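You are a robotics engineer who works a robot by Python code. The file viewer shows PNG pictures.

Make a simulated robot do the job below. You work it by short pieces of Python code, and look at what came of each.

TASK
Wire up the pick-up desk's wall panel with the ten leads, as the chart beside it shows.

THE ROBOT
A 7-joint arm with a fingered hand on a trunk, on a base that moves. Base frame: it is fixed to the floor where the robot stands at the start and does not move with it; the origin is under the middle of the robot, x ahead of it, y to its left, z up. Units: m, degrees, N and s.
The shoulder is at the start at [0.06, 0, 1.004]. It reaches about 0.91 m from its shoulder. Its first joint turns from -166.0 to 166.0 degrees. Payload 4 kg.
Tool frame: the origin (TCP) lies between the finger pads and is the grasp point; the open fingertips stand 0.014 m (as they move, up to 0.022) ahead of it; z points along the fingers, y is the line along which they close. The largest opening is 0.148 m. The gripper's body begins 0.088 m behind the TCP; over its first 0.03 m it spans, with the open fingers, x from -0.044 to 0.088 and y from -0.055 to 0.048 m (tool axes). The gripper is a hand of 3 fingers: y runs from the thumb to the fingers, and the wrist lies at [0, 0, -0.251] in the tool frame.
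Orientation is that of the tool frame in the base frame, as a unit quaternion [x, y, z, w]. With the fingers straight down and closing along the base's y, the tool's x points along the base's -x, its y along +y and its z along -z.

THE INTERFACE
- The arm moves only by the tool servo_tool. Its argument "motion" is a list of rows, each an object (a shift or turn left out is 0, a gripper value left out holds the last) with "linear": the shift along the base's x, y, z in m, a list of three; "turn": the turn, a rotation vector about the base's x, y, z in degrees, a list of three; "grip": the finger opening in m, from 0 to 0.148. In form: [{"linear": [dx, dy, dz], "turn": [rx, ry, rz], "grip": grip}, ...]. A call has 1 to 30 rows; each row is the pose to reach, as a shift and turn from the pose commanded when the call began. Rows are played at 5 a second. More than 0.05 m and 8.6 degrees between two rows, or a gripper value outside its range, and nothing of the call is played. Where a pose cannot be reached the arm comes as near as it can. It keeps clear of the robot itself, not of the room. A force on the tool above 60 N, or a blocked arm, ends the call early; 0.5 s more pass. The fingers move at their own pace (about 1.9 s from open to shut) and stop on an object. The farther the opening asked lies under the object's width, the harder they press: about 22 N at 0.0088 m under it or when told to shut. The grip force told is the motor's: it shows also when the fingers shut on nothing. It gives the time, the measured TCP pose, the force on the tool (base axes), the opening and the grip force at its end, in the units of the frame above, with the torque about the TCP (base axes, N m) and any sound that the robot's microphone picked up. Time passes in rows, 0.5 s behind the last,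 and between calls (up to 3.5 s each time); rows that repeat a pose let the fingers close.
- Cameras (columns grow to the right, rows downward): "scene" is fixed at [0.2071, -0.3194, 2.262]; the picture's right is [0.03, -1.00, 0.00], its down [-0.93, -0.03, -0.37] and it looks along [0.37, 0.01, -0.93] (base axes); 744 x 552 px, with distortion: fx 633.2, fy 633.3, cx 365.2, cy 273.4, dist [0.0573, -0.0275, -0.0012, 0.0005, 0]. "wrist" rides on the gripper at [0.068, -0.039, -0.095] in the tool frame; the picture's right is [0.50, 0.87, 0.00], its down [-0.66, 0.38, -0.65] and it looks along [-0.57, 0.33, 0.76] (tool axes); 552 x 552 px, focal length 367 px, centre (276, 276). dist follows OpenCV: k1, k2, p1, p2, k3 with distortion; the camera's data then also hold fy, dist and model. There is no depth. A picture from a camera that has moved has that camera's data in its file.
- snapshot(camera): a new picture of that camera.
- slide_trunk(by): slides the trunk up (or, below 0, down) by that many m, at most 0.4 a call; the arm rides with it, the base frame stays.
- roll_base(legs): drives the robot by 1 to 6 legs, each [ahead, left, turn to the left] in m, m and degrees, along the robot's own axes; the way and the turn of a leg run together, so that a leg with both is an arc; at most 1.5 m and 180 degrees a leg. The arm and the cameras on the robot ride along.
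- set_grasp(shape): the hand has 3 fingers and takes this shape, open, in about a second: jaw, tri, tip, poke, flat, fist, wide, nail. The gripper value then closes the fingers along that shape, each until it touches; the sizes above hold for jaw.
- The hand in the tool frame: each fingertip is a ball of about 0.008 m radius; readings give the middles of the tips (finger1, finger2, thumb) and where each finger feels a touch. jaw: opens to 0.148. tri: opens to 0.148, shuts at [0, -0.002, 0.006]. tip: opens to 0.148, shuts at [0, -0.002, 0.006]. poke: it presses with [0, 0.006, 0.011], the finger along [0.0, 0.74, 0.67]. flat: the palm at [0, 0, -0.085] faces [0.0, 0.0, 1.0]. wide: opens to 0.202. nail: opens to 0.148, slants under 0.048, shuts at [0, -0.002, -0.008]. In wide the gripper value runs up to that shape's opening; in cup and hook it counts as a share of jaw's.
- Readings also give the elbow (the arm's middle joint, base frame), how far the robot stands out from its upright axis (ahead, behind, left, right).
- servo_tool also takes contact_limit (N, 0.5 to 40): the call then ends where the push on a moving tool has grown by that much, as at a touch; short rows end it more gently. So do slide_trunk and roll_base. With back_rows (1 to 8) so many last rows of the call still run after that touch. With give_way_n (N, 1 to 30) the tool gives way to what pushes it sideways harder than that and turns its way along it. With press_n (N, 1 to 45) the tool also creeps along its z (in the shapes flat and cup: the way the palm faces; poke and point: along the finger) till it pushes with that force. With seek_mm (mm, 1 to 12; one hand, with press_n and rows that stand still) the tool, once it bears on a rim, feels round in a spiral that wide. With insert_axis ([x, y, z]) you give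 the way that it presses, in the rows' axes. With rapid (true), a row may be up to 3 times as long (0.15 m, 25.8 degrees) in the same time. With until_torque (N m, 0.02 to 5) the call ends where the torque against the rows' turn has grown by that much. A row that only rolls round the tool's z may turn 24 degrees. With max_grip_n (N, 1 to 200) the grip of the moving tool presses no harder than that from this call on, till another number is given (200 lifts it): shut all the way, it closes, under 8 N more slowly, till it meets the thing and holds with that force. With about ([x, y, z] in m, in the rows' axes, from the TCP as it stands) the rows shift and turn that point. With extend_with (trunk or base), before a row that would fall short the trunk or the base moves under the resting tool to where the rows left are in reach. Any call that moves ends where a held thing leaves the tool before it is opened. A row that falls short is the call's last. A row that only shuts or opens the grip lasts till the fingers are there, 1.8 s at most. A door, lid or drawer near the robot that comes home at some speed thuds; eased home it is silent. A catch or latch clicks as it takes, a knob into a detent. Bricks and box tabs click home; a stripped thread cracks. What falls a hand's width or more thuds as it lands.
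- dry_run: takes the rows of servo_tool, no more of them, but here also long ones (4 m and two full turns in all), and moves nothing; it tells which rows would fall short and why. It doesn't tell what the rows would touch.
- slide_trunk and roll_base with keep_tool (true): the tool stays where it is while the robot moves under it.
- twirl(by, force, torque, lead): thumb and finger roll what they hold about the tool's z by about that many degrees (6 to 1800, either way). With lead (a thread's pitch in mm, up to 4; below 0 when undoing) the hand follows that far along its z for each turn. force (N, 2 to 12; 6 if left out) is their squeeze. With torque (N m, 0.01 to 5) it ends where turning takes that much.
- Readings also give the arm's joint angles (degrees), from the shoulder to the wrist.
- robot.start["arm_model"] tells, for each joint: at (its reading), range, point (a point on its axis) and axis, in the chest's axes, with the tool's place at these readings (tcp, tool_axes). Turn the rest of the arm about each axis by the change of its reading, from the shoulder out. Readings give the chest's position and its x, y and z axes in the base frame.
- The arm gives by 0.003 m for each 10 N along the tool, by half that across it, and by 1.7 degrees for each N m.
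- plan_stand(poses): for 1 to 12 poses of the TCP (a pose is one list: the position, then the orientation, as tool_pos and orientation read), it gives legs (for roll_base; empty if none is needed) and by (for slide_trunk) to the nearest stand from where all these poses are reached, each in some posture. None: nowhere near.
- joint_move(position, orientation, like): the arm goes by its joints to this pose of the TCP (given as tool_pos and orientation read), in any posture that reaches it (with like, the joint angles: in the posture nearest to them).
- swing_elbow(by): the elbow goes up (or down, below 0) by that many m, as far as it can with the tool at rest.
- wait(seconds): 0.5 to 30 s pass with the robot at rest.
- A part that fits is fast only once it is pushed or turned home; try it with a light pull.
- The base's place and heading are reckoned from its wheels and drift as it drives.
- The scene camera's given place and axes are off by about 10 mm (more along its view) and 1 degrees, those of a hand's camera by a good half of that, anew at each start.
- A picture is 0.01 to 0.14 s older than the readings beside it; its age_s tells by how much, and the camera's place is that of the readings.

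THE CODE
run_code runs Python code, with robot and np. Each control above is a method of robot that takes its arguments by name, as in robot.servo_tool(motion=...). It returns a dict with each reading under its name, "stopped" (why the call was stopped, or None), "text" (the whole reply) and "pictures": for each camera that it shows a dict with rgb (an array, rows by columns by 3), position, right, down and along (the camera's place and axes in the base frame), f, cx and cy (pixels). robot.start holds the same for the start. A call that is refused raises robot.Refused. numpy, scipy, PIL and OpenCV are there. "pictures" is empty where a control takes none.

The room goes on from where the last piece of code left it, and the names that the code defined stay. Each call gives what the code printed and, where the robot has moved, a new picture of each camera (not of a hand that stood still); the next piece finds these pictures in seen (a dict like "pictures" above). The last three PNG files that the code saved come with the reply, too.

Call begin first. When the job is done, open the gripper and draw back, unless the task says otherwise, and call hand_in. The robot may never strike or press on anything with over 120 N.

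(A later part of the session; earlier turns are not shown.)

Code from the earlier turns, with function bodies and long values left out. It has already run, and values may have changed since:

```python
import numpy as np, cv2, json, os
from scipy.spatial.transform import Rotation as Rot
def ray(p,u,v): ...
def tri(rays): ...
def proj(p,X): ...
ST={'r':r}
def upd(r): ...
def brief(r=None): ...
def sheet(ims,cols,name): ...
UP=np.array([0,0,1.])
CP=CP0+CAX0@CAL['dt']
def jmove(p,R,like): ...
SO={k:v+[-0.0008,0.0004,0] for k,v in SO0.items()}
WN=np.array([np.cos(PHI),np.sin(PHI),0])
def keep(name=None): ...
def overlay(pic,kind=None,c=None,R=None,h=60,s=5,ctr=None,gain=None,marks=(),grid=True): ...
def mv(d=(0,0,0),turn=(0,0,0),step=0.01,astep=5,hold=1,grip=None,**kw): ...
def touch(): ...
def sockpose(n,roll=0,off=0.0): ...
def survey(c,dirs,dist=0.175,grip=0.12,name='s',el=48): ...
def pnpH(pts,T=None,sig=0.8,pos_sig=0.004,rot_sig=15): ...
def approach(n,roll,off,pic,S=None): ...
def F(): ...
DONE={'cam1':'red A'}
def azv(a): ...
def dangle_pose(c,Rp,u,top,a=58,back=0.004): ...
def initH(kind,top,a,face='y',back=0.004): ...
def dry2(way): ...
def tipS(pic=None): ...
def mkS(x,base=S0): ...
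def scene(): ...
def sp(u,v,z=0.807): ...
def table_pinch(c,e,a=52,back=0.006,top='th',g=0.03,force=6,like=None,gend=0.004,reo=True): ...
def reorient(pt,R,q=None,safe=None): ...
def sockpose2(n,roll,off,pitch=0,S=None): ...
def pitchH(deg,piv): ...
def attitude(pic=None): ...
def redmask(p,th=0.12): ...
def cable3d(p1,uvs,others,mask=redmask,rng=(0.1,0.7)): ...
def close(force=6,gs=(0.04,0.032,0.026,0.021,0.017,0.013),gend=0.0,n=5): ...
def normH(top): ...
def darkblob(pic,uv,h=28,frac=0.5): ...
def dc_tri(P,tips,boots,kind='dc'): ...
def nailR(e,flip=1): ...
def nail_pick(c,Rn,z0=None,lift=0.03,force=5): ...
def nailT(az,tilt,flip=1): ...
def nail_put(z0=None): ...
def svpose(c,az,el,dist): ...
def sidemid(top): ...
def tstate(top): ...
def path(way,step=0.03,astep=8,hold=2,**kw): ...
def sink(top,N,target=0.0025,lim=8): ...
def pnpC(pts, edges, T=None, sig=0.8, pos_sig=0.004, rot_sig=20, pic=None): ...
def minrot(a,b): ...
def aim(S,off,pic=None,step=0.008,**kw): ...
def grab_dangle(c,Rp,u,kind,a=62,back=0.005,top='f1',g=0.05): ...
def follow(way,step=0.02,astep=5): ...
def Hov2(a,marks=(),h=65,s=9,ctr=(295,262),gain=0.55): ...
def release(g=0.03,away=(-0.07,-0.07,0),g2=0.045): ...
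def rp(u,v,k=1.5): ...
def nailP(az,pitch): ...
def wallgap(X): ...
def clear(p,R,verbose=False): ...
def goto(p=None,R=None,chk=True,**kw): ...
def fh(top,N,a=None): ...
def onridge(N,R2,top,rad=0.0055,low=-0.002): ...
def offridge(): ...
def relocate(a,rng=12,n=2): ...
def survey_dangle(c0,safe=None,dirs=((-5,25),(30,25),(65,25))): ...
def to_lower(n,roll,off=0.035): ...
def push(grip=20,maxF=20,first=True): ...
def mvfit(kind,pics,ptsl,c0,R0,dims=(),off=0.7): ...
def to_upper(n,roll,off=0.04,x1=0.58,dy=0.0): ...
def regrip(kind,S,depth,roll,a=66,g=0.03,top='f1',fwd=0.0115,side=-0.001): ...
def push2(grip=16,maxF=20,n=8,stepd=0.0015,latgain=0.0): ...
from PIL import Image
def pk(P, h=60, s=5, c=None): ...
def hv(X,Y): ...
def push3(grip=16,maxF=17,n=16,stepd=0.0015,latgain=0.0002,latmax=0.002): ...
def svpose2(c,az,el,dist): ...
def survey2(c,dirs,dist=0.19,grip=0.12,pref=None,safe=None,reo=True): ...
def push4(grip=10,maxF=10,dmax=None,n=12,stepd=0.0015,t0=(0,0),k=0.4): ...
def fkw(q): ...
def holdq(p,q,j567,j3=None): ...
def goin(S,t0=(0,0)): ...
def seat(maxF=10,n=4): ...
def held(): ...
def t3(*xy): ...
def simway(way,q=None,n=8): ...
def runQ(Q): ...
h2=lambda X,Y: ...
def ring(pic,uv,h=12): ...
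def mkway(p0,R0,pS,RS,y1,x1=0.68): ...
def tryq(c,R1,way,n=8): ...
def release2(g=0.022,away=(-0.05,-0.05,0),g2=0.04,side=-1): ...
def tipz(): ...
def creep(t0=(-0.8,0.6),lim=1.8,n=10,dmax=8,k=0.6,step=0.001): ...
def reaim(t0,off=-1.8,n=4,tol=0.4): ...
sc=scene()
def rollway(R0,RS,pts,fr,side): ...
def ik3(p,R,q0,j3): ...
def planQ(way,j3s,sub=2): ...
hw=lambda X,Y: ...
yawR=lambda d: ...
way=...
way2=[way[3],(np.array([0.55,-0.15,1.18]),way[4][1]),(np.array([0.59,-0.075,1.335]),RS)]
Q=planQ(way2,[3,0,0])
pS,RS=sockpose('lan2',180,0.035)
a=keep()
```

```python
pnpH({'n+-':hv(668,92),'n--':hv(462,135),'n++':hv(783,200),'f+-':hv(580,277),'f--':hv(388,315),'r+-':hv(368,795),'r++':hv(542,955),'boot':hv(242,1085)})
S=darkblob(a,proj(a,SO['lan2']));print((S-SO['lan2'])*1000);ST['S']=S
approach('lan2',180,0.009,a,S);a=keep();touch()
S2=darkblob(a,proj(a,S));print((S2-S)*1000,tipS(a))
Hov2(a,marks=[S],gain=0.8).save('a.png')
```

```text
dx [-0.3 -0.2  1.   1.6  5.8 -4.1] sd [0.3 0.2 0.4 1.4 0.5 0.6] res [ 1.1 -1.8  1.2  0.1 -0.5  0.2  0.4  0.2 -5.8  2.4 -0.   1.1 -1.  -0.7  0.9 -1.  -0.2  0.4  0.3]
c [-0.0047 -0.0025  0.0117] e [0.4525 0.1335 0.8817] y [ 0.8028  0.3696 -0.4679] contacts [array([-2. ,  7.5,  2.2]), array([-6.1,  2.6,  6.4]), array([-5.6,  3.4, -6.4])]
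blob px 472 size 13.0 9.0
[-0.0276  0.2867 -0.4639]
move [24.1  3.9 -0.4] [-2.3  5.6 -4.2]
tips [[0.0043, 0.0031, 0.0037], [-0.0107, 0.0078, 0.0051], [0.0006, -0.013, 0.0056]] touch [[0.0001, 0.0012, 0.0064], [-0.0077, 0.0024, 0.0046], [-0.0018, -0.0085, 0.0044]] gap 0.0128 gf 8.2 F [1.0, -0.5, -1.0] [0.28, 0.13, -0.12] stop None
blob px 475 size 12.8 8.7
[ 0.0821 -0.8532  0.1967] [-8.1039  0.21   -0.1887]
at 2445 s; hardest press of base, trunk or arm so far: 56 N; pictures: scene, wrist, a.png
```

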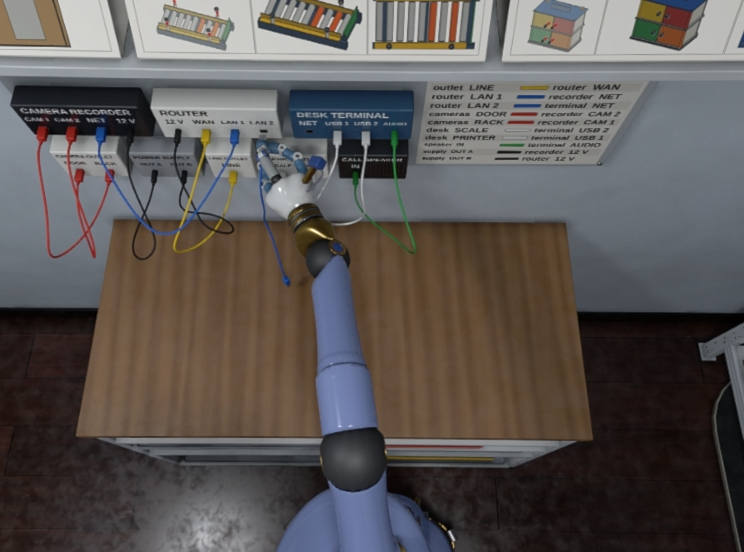

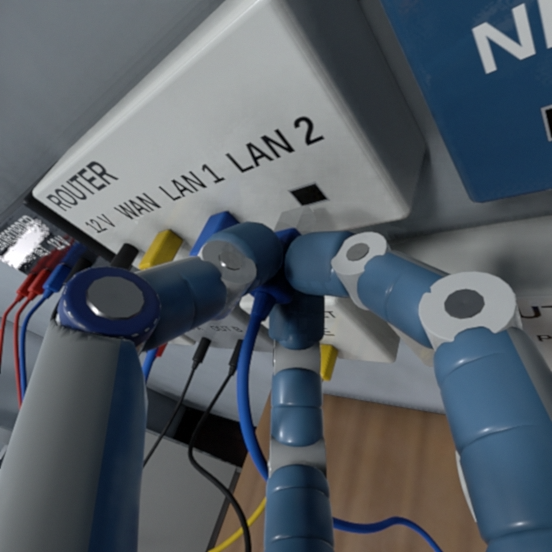

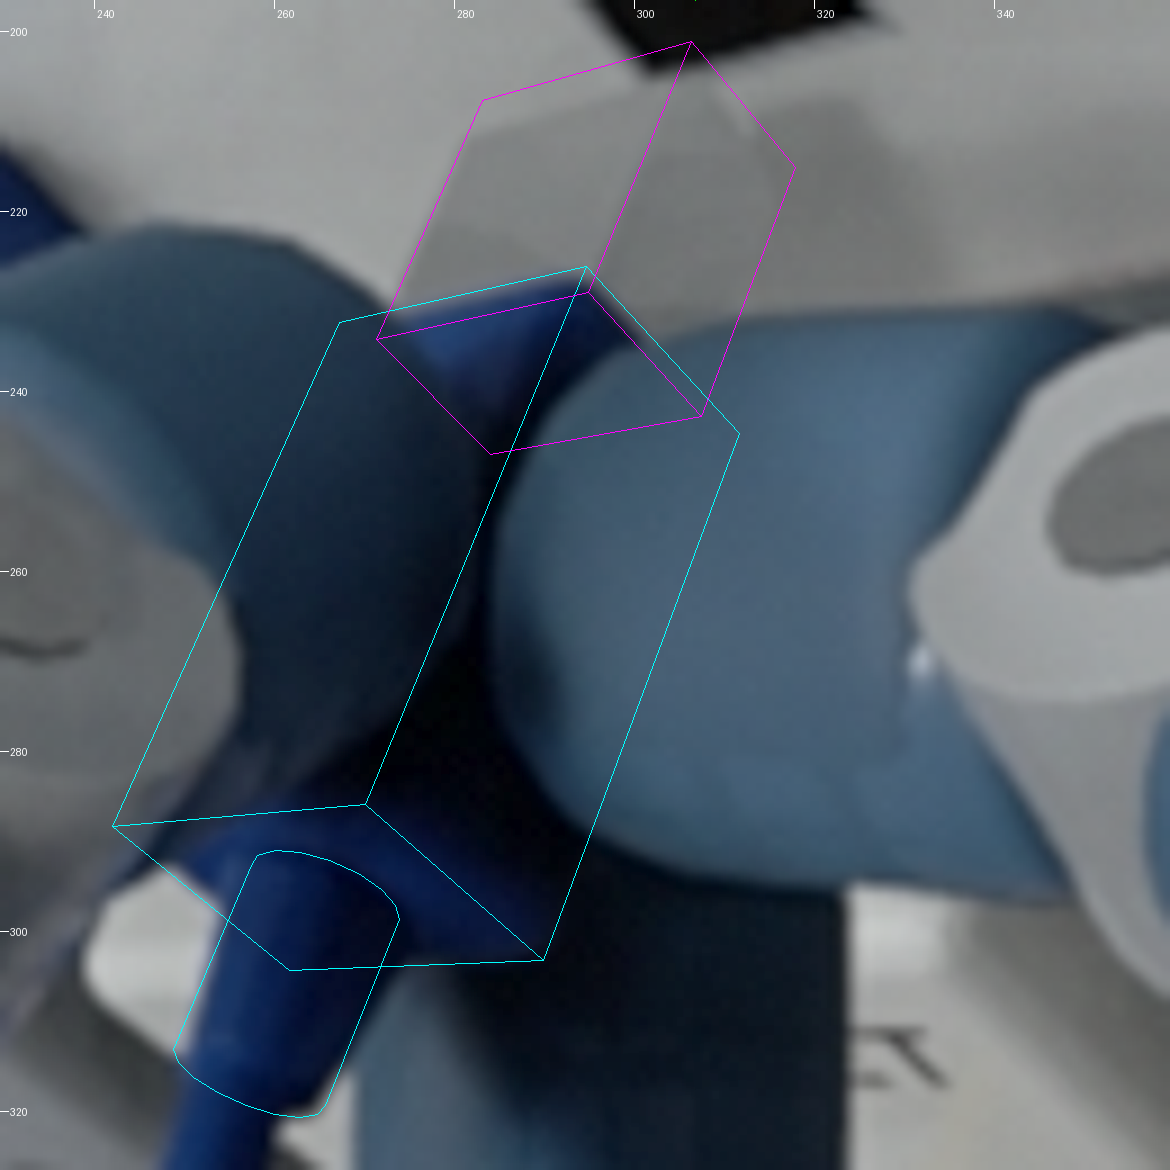

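```python
S=S2;ST['S']=S
a=reaim((-0.2,0.2),off=-2.5)
r=mv(WN*0.009,step=0.001,contact_limit=2.5);b=keep();print(tipS(b),F(),r['stopped']);touch()
sheet([Hov2(a,marks=[S],ctr=(295,240),h=55,s=8,gain=0.8),Hov2(b,marks=[S],ctr=(295,240),h=55,s=8,gain=0.8)],2,'a.png')
```

```text
aim [-2.4 -1.5  1.8] [-0.6 -0.2 -0.3]
[ 4.6324 -0.6565  0.0605] [-0.5 -0.4 -1.1] stopped in row 10: the force on the tool changed by as much as was asked; the commanded pose now lies on the row's line, as far along as the tool got
tips [[0.0043, 0.0031, 0.0037], [-0.0107, 0.0078, 0.0051], [0.0006, -0.013, 0.0056]] touch [[0.0004, 0.002, 0.0068], [-0.0087, 0.0027, 0.0046], [-0.0028, -0.008, 0.0047]] gap 0.0127 gf 7.6 F [-0.5, -0.5, -1.1] None stop stopped in row 10: the force on the tool changed by as much as was asked; the commanded pose now lies on the row's line, as far along as the tool got
at 2453 s; hardest press of base, trunk or arm so far: 56 N; pictures: scene, wrist, a.png
```

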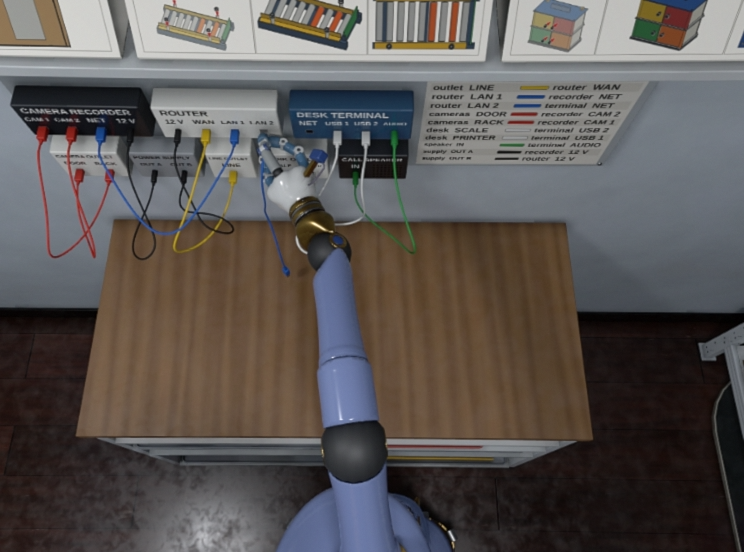

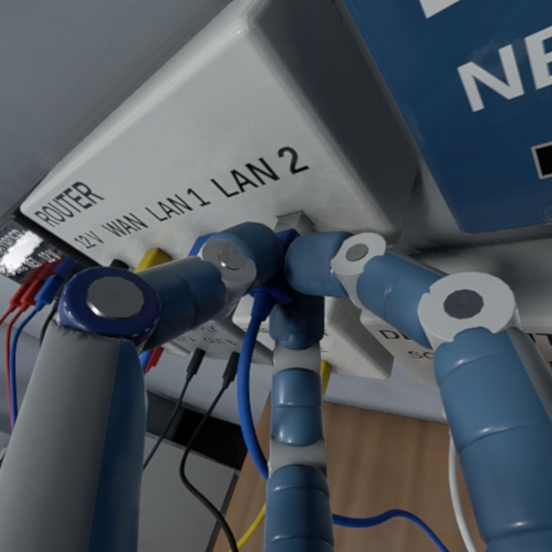

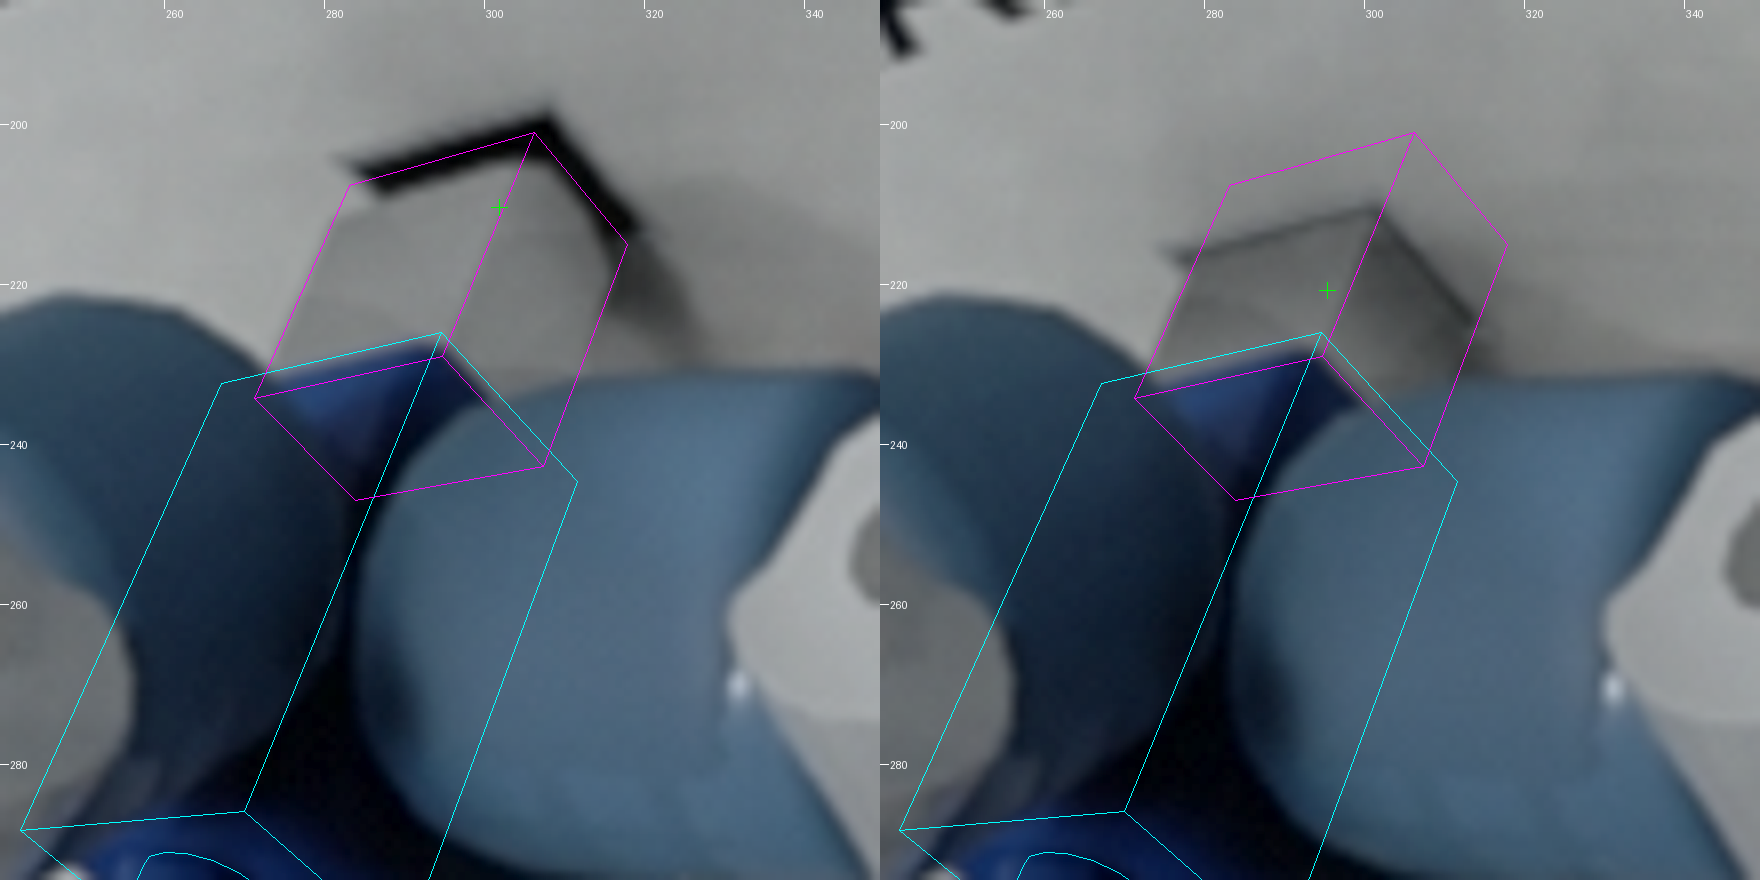

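```python
ok,b=push4(grip=14,maxF=16,t0=(-0.6,0.2),n=16,dmax=18,k=0.3)
print(ok);Hov2(b,marks=[S]).save('a.png')
```

```text
start [ 4.9 -1.2 -0. ] [-0.6 -0.3 -0.4]
0 [ 5.1 -0.8  0.4] [-2.2 -1.1 -1.4] 13.8 []  [[-0.2, 3.8, 8.8], [-6.3, 4.1, 5.0], [-2.5, -7.2, 4.7]]
1 [ 5.6 -1.2  0.6] [-4.8 -2.1 -0.6] 14.4 []  [[0.7, 3.1, 7.9], [-6.8, 4.1, 5.6], [-2.0, -7.4, 5.1]]
2 [ 7.2 -1.7  0.3] [-2.5 -1.4 -0.3] 13.8 []  [[0.2, 3.3, 8.8], [-6.0, 4.0, 5.5], [-1.8, -6.8, 5.1]]
3 [ 8.4 -1.5  1.3] [-6.1 -2.3 -2.5] 14.8 []  [[-0.6, 3.8, 9.1], [-7.0, 4.0, 5.2], [-2.0, -6.2, 4.8]]
4 [ 8.8 -1.6  1.7] [-7.9 -4.  -2.6] 13.9 []  [[-0.5, 5.3, 8.8], [-7.3, 4.8, 5.0], [-2.2, -7.3, 4.3]]
5 [10.1 -2.   1.1] [-11.2  -4.   -2.2] 13.6 []  [[-1.3, 4.4, 8.9], [-6.8, 3.7, 4.5], [-1.8, -7.6, 4.8]]
6 [10.5 -1.9  1.1] [-12.6  -5.   -0.5] 14.1 []  [[-1.3, 5.4, 9.2], [-7.0, 4.2, 5.3], [-2.5, -6.7, 4.9]]
7 [10.3 -1.4  1. ] [-14.   -5.7  -1.4] 13.9 []  [[-1.0, 4.7, 9.0], [-6.7, 4.2, 4.6], [-2.2, -7.4, 4.7]]
8 [13.7 -0.4  0.4] [-11.7  -4.9   0.1] 13.8 []  [[-1.5, 5.0, 9.0], [-7.2, 4.3, 5.7], [-1.4, -6.7, 5.4]]
9 [15.  -0.2  0.5] [-13.   -4.4  -0.2] 13.7 ['heard: snap']  [[-1.2, 5.6, 8.7], [-6.8, 4.2, 5.0], [-1.8, -6.6, 5.6]]
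seated [14.9 -0.   0.5] [-7.5 -2.3 -1.2]
True
at 2461 s; hardest press of base, trunk or arm so far: 56 N; pictures: scene, wrist, a.png
```

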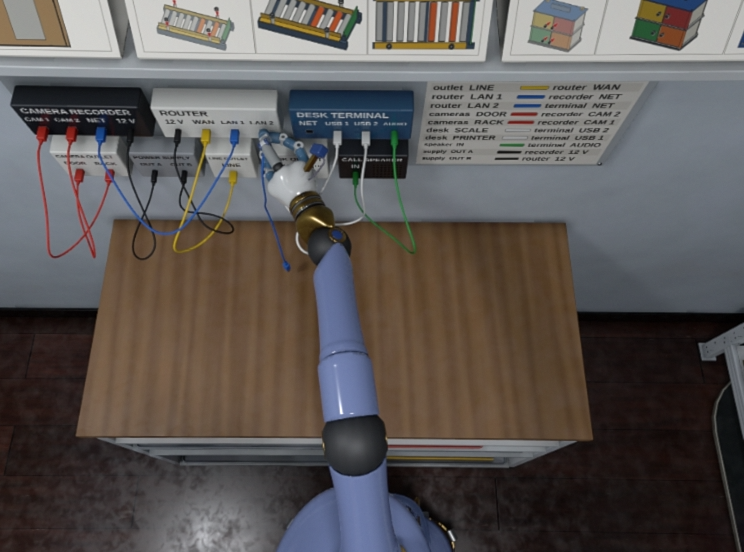

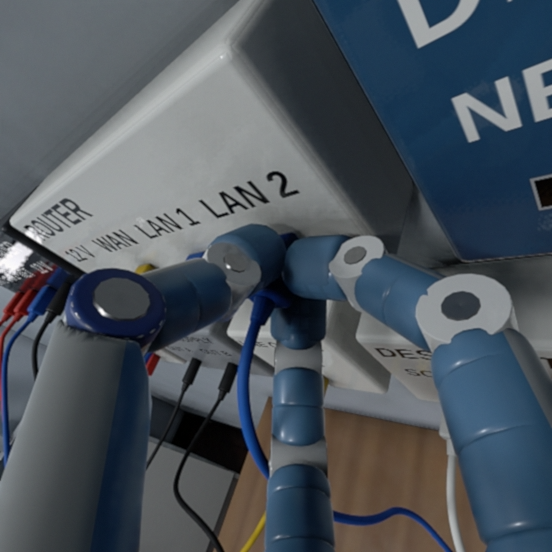

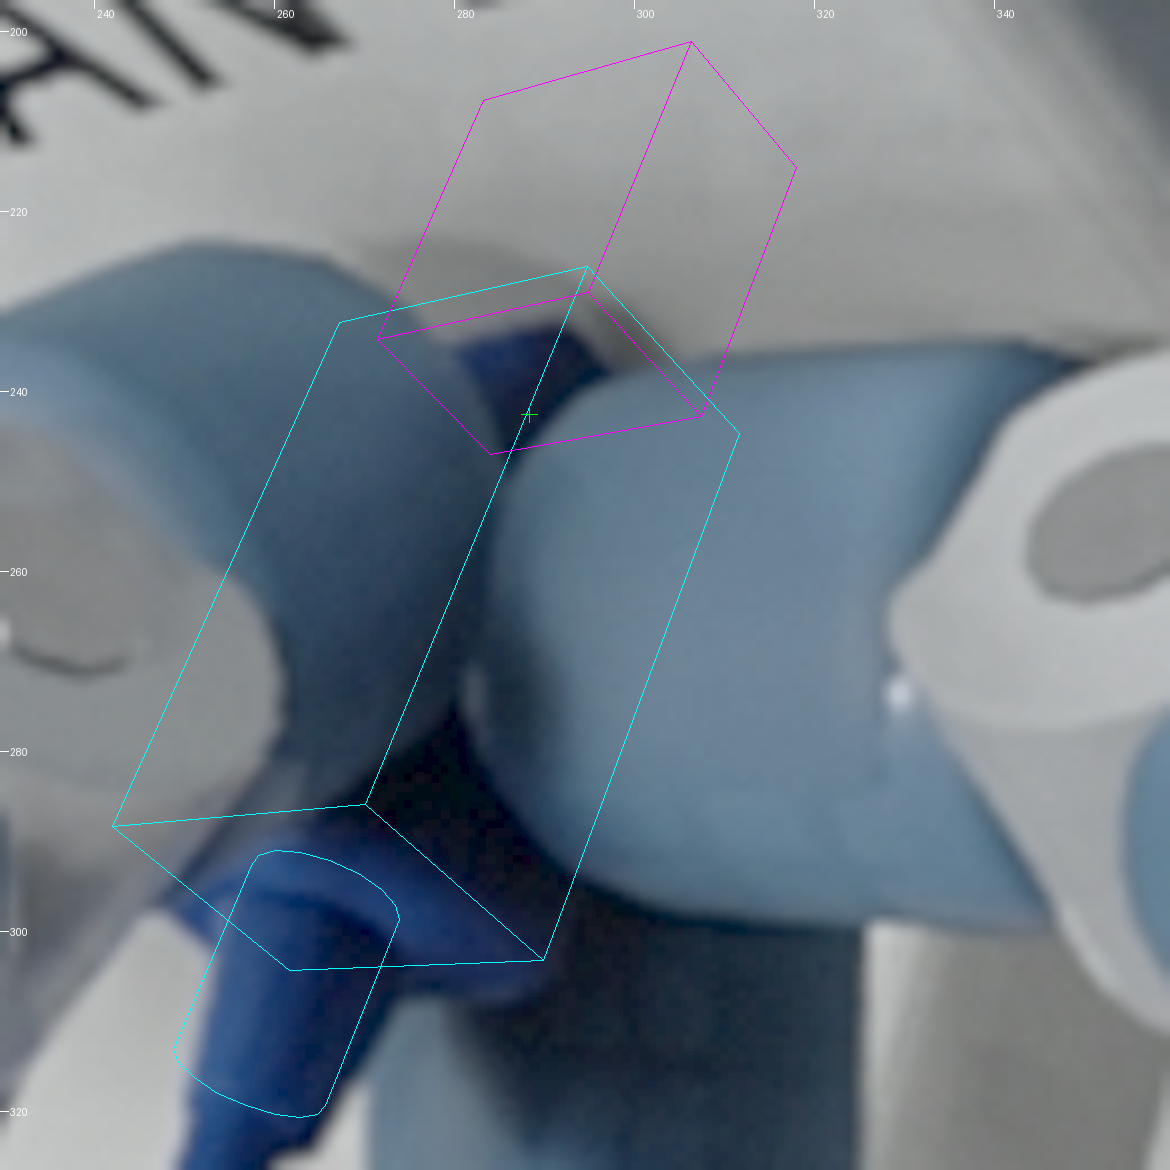

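```python
DONE['lan2']='blue2'
j,k=release2(g=0.023,away=(-0.07,-0.01,0.03))
sheet([overlay(j,ctr=proj(j,S),h=75,s=6,gain=0.6),overlay(k,ctr=proj(k,S),h=50,s=9,gain=0.6)],2,'a.png')
```

```text
open [-0.8  0.3  0. ] None
withdrawn None []
at 2469 s; hardest press of base, trunk or arm so far: 56 N; pictures: scene, wrist, a.png
```

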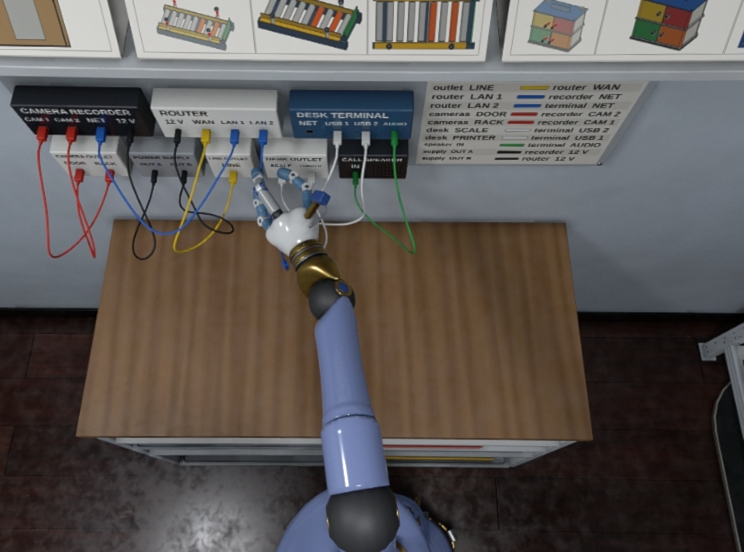

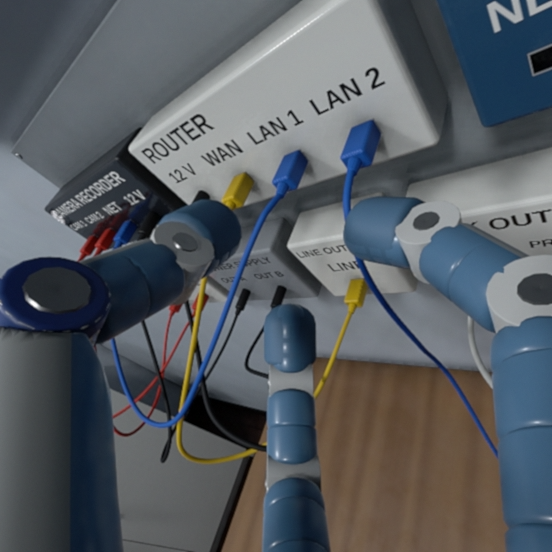

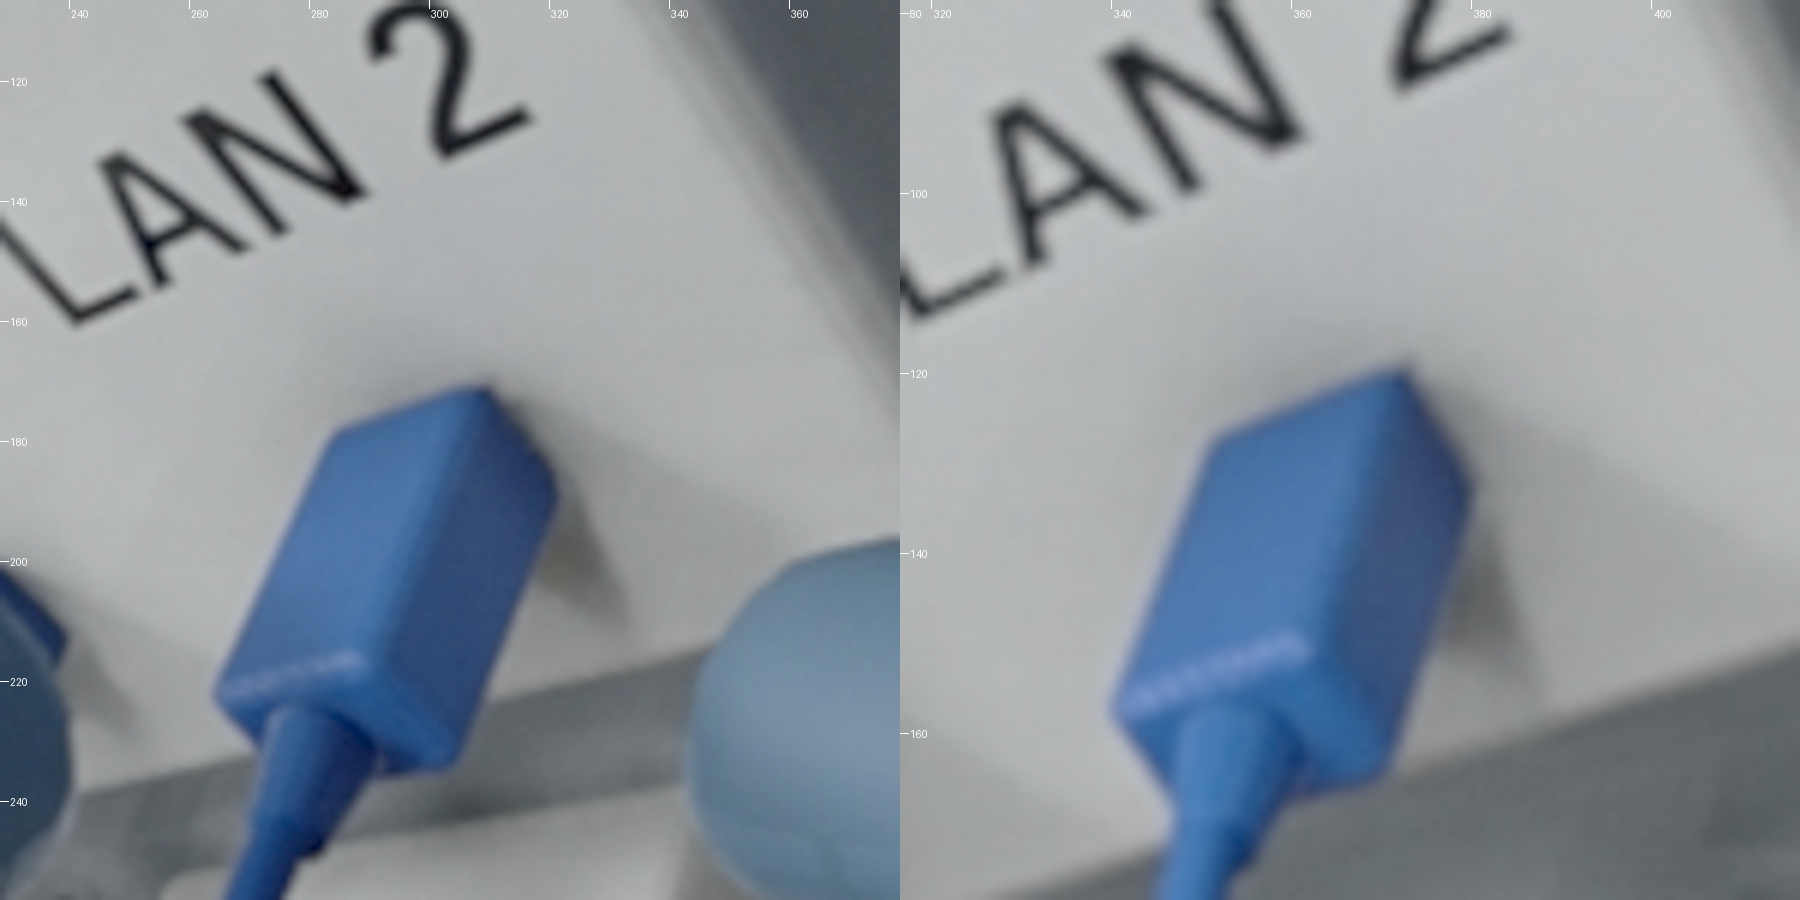

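```python
goto([0.55,-0.12,1.32],grip=0.09);k0=keep();sc0=scene()
p,R=svpose(np.array([0.53,-0.30,1.02]),0,35,0.19);q2=ik3(p,R,[0,10,0,100,0,70,-60],0)[0];print(p,q2)
goto([0.50,-0.18,1.22])
r=jmove(p,R,q2);print(r['joint angles'],r['stopped'])
r=upd(robot.roll_base(legs=[[0,0.30,0]]));print(r['robot x, y, heading'],r['stopped'])
k=keep();sc=scene()
Image.fromarray(sc['rgb'][60:400,100:440]).resize((1020,1020),Image.BICUBIC).save('a.png')
```

```text
[ 0.474  -0.2946  1.0618] [ -6.5272 -10.1279   0.     124.3206  -2.8214  52.1463 -50.0204]
goto err 0.0273 0.2 [-13.4, -28.1, -3.5, 146.8, 137.7, 31.7, 11.7]
Traceback (most recent call last):
  File "code381", line 3, in <module>
    goto([0.50,-0.18,1.22])
    ~~~~^^^^^^^^^^^^^^^^^^^
  File "code178", line 22, in goto
    return _goto0(p,R,**kw)
  File "code60", line 20, in goto
    if not soft and (e>0.015 or ea>4): raise RuntimeError('fell short')
                                       ^^^^^^^^^^^^^^^^^^^^^^^^^^^^^^^^
RuntimeError: fell short
at 2472 s; hardest press of base, trunk or arm so far: 56 N; pictures: scene, wrist
```

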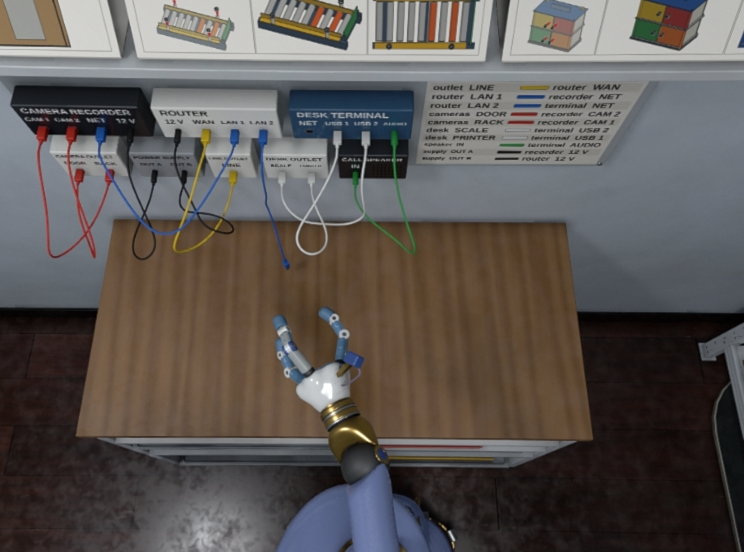

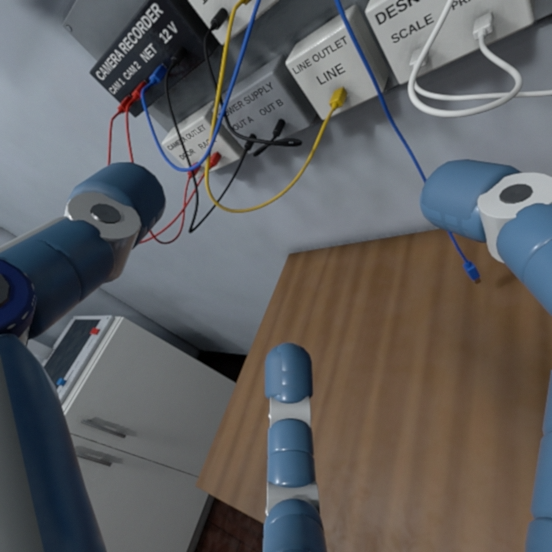

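```python
k=keep();sc=scene();c0,res=tri([ray(k,471,270),ray(sc,285.5,263.5)]);print(c0,res)
qa=np.array(ST['r']['joint angles'])
X=np.array([fkw(qa+(q2-qa)*t)[0] for t in np.linspace(0,1,11)]);print(X.max(0),X.min(0))
if X[:,0].max()<0.6:
    r=jmove(p,R,q2);print(r['joint angles'],r['stopped'])
    r=upd(robot.roll_base(legs=[[0,0.30,0]]));print(r['robot x, y, heading'],r['stopped'])
```

```text
[ 0.7797 -0.0614  0.8567] [0.0034936214338160817, 0.003493621433816039]
[ 0.5116 -0.1109  1.2423] [ 0.4556 -0.2945  1.0615]
[-5.3, -10.4, 1.1, 124.4, -2.7, 52.1, -50.3] None
[0.0605, -0.0446, 2.7] None
at 2478 s; hardest press of base, trunk or arm so far: 56 N; pictures: scene, wrist
```

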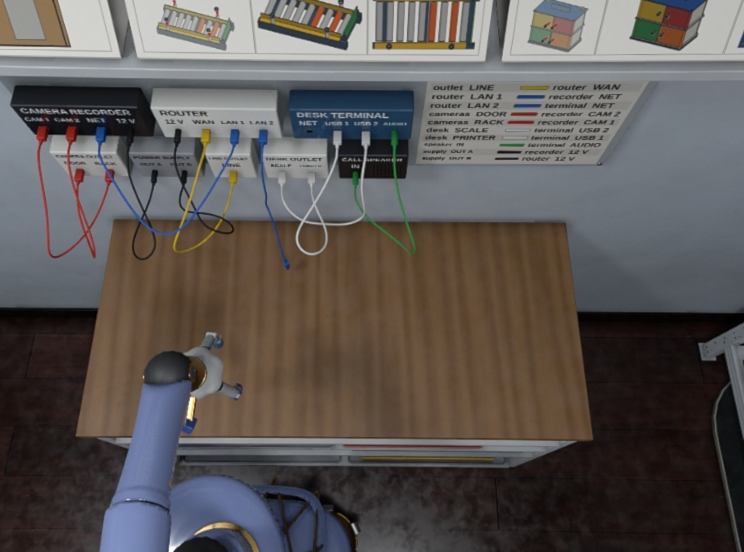

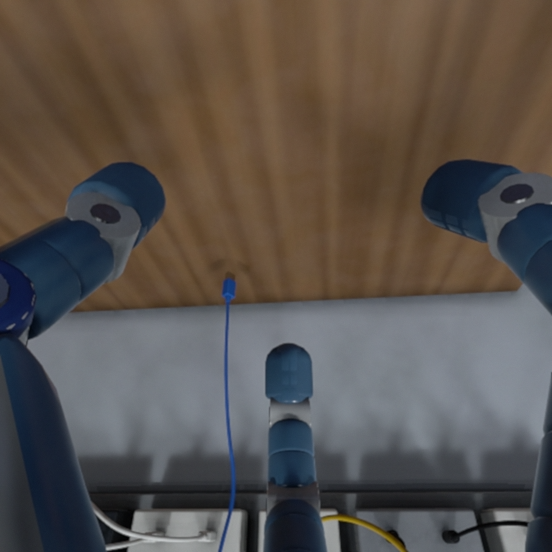

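```python
k=keep();print(proj(k,c0))
goto([0.52,-0.02,0.98])
P=survey(c0,[(-28,20),(0,20),(25,20)],dist=0.23,grip=0.10);brief()
h,s=40,8
sheet([overlay(p,ctr=proj(p,c0),h=h,s=s) for p in P],3,'a.png');f=pk(P,h,s,c=c0)
```

```text
[231.6523 285.7801]
stop None pos [0.6866, -0.1005, 0.8934] q [0.042, 0.967, 0.112, 0.224] F [0.0, -0.3, 0.5] gap 0.0987 gf 0.1 J [47.0, 41.9, 42.3, 102.4, -23.1, 21.9, -81.1]
at 2485 s; hardest press of base, trunk or arm so far: 56 N; pictures: scene, wrist, a.png
```

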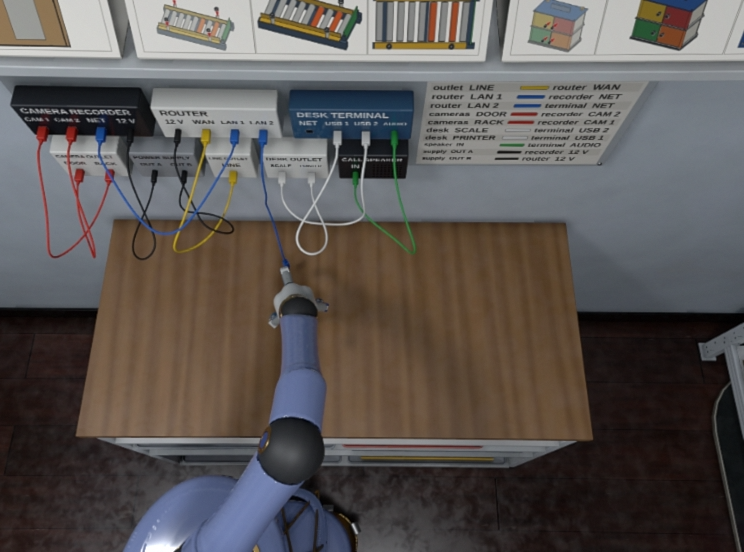

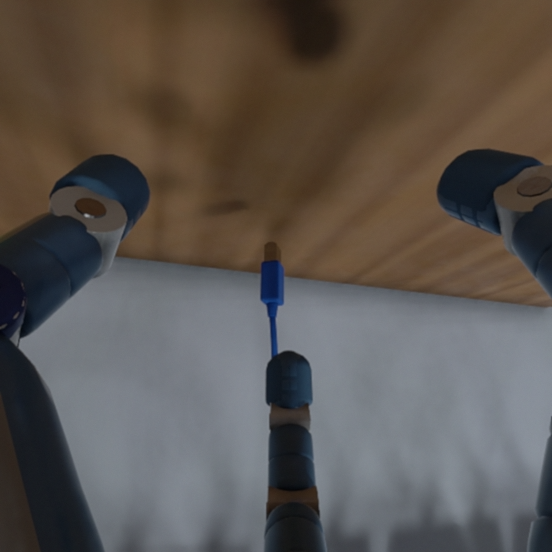

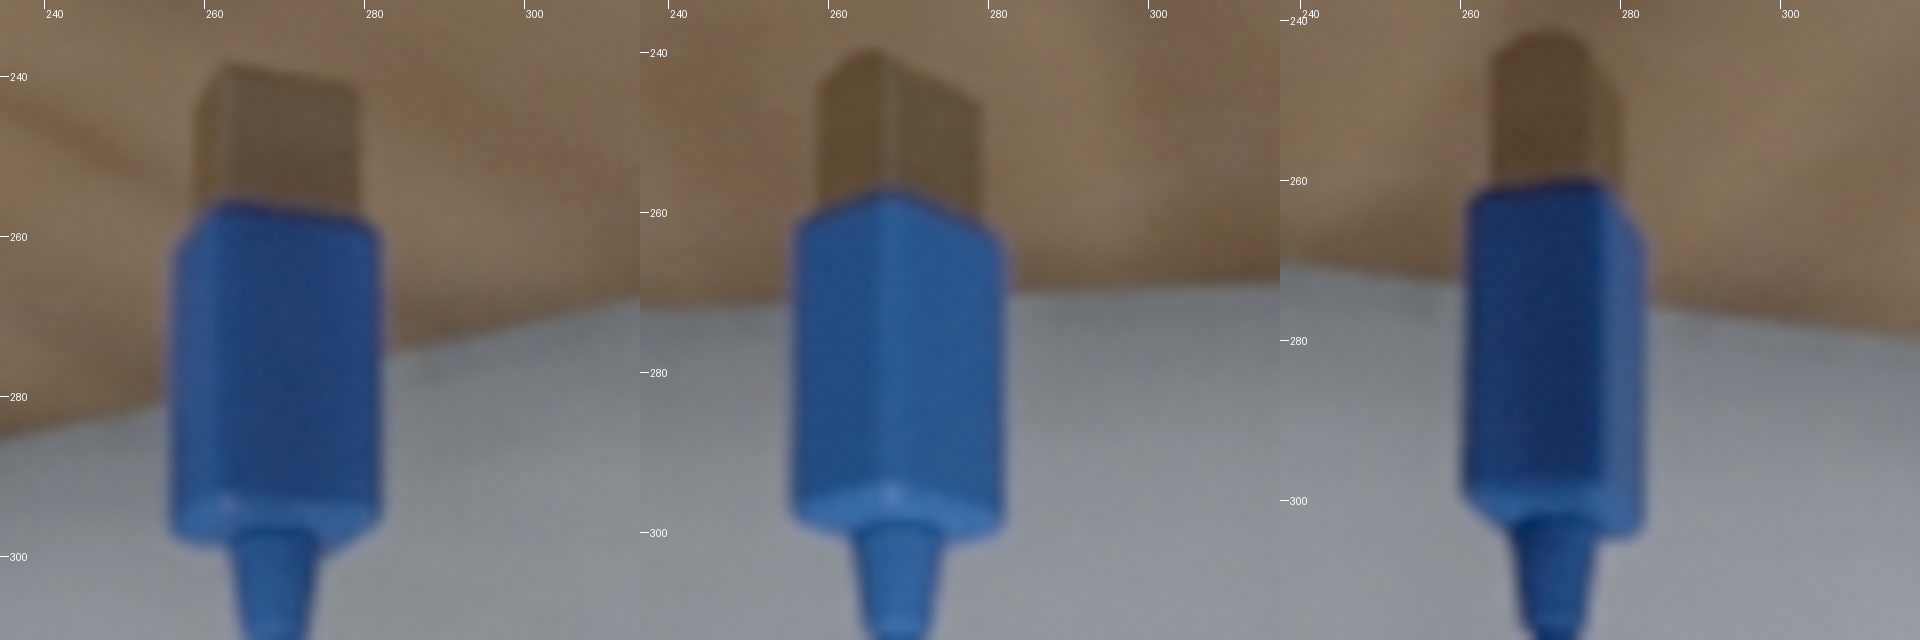

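```python
D=[{'f--':(222,202),'f+-':(380,228),'f-+':(176,250),'r--':(226,503),'r+-':(381,518),'r-+':(172,528)},
{'f--':(890,188),'f+-':(1003,238),'f-+':(797,228),'r--':(891,490),'r+-':(1004,518),'r-+':(792,512)},
{'f--':(1603,182),'f+-':(1644,245),'f-+':(1470,198),'r--':(1602,488),'r+-':(1643,528),'r-+':(1464,492)}]
pts=[{k:f(i,*v) for k,v in d.items()} for i,d in enumerate(D)]
e0=-UP;y0=azv(42);R0=Rot.from_matrix(np.array([e0,y0,np.cross(e0,y0)]).T)
c,Rp=mvfit('rj',P,pts,c0,R0)
sheet([overlay(p,'rj',c,Rp,ctr=proj(p,c0),h=h,s=s) for p in P],3,'a.png')
u=-Rp.apply([0,0,1]);print(u,np.degrees(np.arctan2(u[1],u[0])),SO['tnet'],SO['line'],SO['scale'])
for top in ('f1','th'):
    pg,Rg=dangle_pose(c,Rp,u,top,a=60,back=0.005)
    initH('rj',top,60,face='z')
    pS,RS=sockpose('tnet',0,0.035);print(top,'wrist',(pg+Rg.apply([0,0,-0.251])).round(3),'cam',(pg+Rg.apply(CP)).round(3),(pS+RS.apply(CP)).round(3))
    for j3 in (-40,0,40):
        print(j3,ik3(pg,Rg,[0,45,0,85,-30,30,-60 if top=='f1' else 60],j3)[0].round(0),ik3(pS,RS,[0,22,0,63,0,41,60 if top=='f1' else -170],j3)[0].round(0))
```

```text
c [ 0.7801 -0.0659  0.8607] e [ 0.011 -0.001 -1.   ] az -2.8 y [0.767 0.642 0.008] rms 0.65 max 1.6 {}
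[-0.6416  0.767  -0.0077] 129.91304191962772 [ 0.8772 -0.1421  1.2808] [0.8612 0.0241 1.1357] [ 0.8708 -0.0755  1.1357]
f1 wrist [0.695 0.032 1.086] cam [ 0.674 -0.052  0.928] [ 0.745 -0.082  1.363]
-40 [-26.  60. -40.  70.  12.  41. -67.] [ -6.  28. -40.  62.  56.  46.  14.]
0 [ -5.  54.   0.  70. -37.  45. -38.] [17. 24.  0. 62. 29. 39. 26.]
40 [ 16.  60.  40.  70. -73.  61. -24.] [41. 28. 40. 62. -5. 36. 45.]
th wrist [0.695 0.032 1.086] cam [0.776 0.043 0.925] [ 0.763 -0.221  1.371]
-40 [-26.  60. -40.  70.  12.  41.  53.] [  -6.   28.  -40.   62.   56.   46. -226.]
0 [ -5.  54.   0.  70. -37.  45.  82.] [  17.   24.    0.   62.   29.   39. -214.]
40 [ 16.  60.  40.  70. -73.  61.  96.] [  41.   28.   40.   62.   -5.   36. -195.]
at 2485 s; hardest press of base, trunk or arm so far: 56 N; pictures: a.png
```

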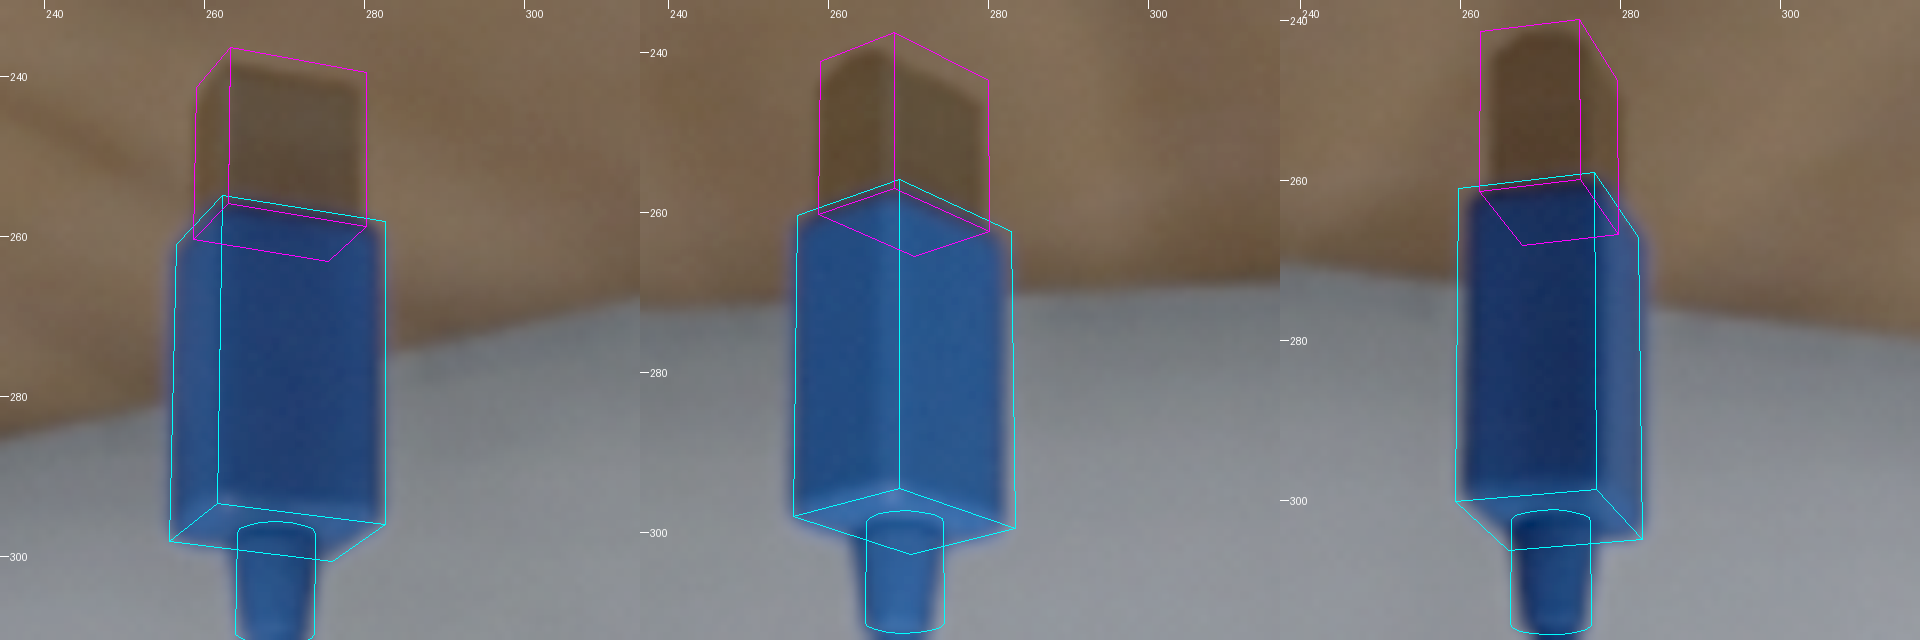

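```python
goto([0.52,-0.08,0.98])
r=upd(robot.roll_base(legs=[[0,-0.30,0]]));print(r['robot x, y, heading'],r['stopped'],r['joint angles'])
goto([0.52,-0.12,0.98]);print(ST['r']['joint angles'])
c0=c.copy()
P=survey(c0,[(20,20),(-8,20),(-35,20)],dist=0.23,grip=0.10);brief()
sheet([overlay(p,'rj',c,Rp,ctr=proj(p,c0),h=h,s=s) for p in P],3,'a.png');f=pk(P,h,s,c=c0)
```

```text
[0.0701, -0.3438, 2.8] None [99.9, 18.6, 88.9, 133.1, -4.4, 22.5, -93.8]
[19.8, 9.4, 52.7, 128.1, -35.2, 20.7, -21.4]
stop None pos [0.6996, -0.0023, 0.9003] q [0.521, 0.817, -0.011, 0.247] F [-0.1, 0.1, -0.6] gap 0.0987 gf 0.1 J [-31.1, 60.7, 17.2, 51.6, -46.8, 68.9, 34.2]
at 2499 s; hardest press of base, trunk or arm so far: 56 N; pictures: scene, wrist, a.png
```

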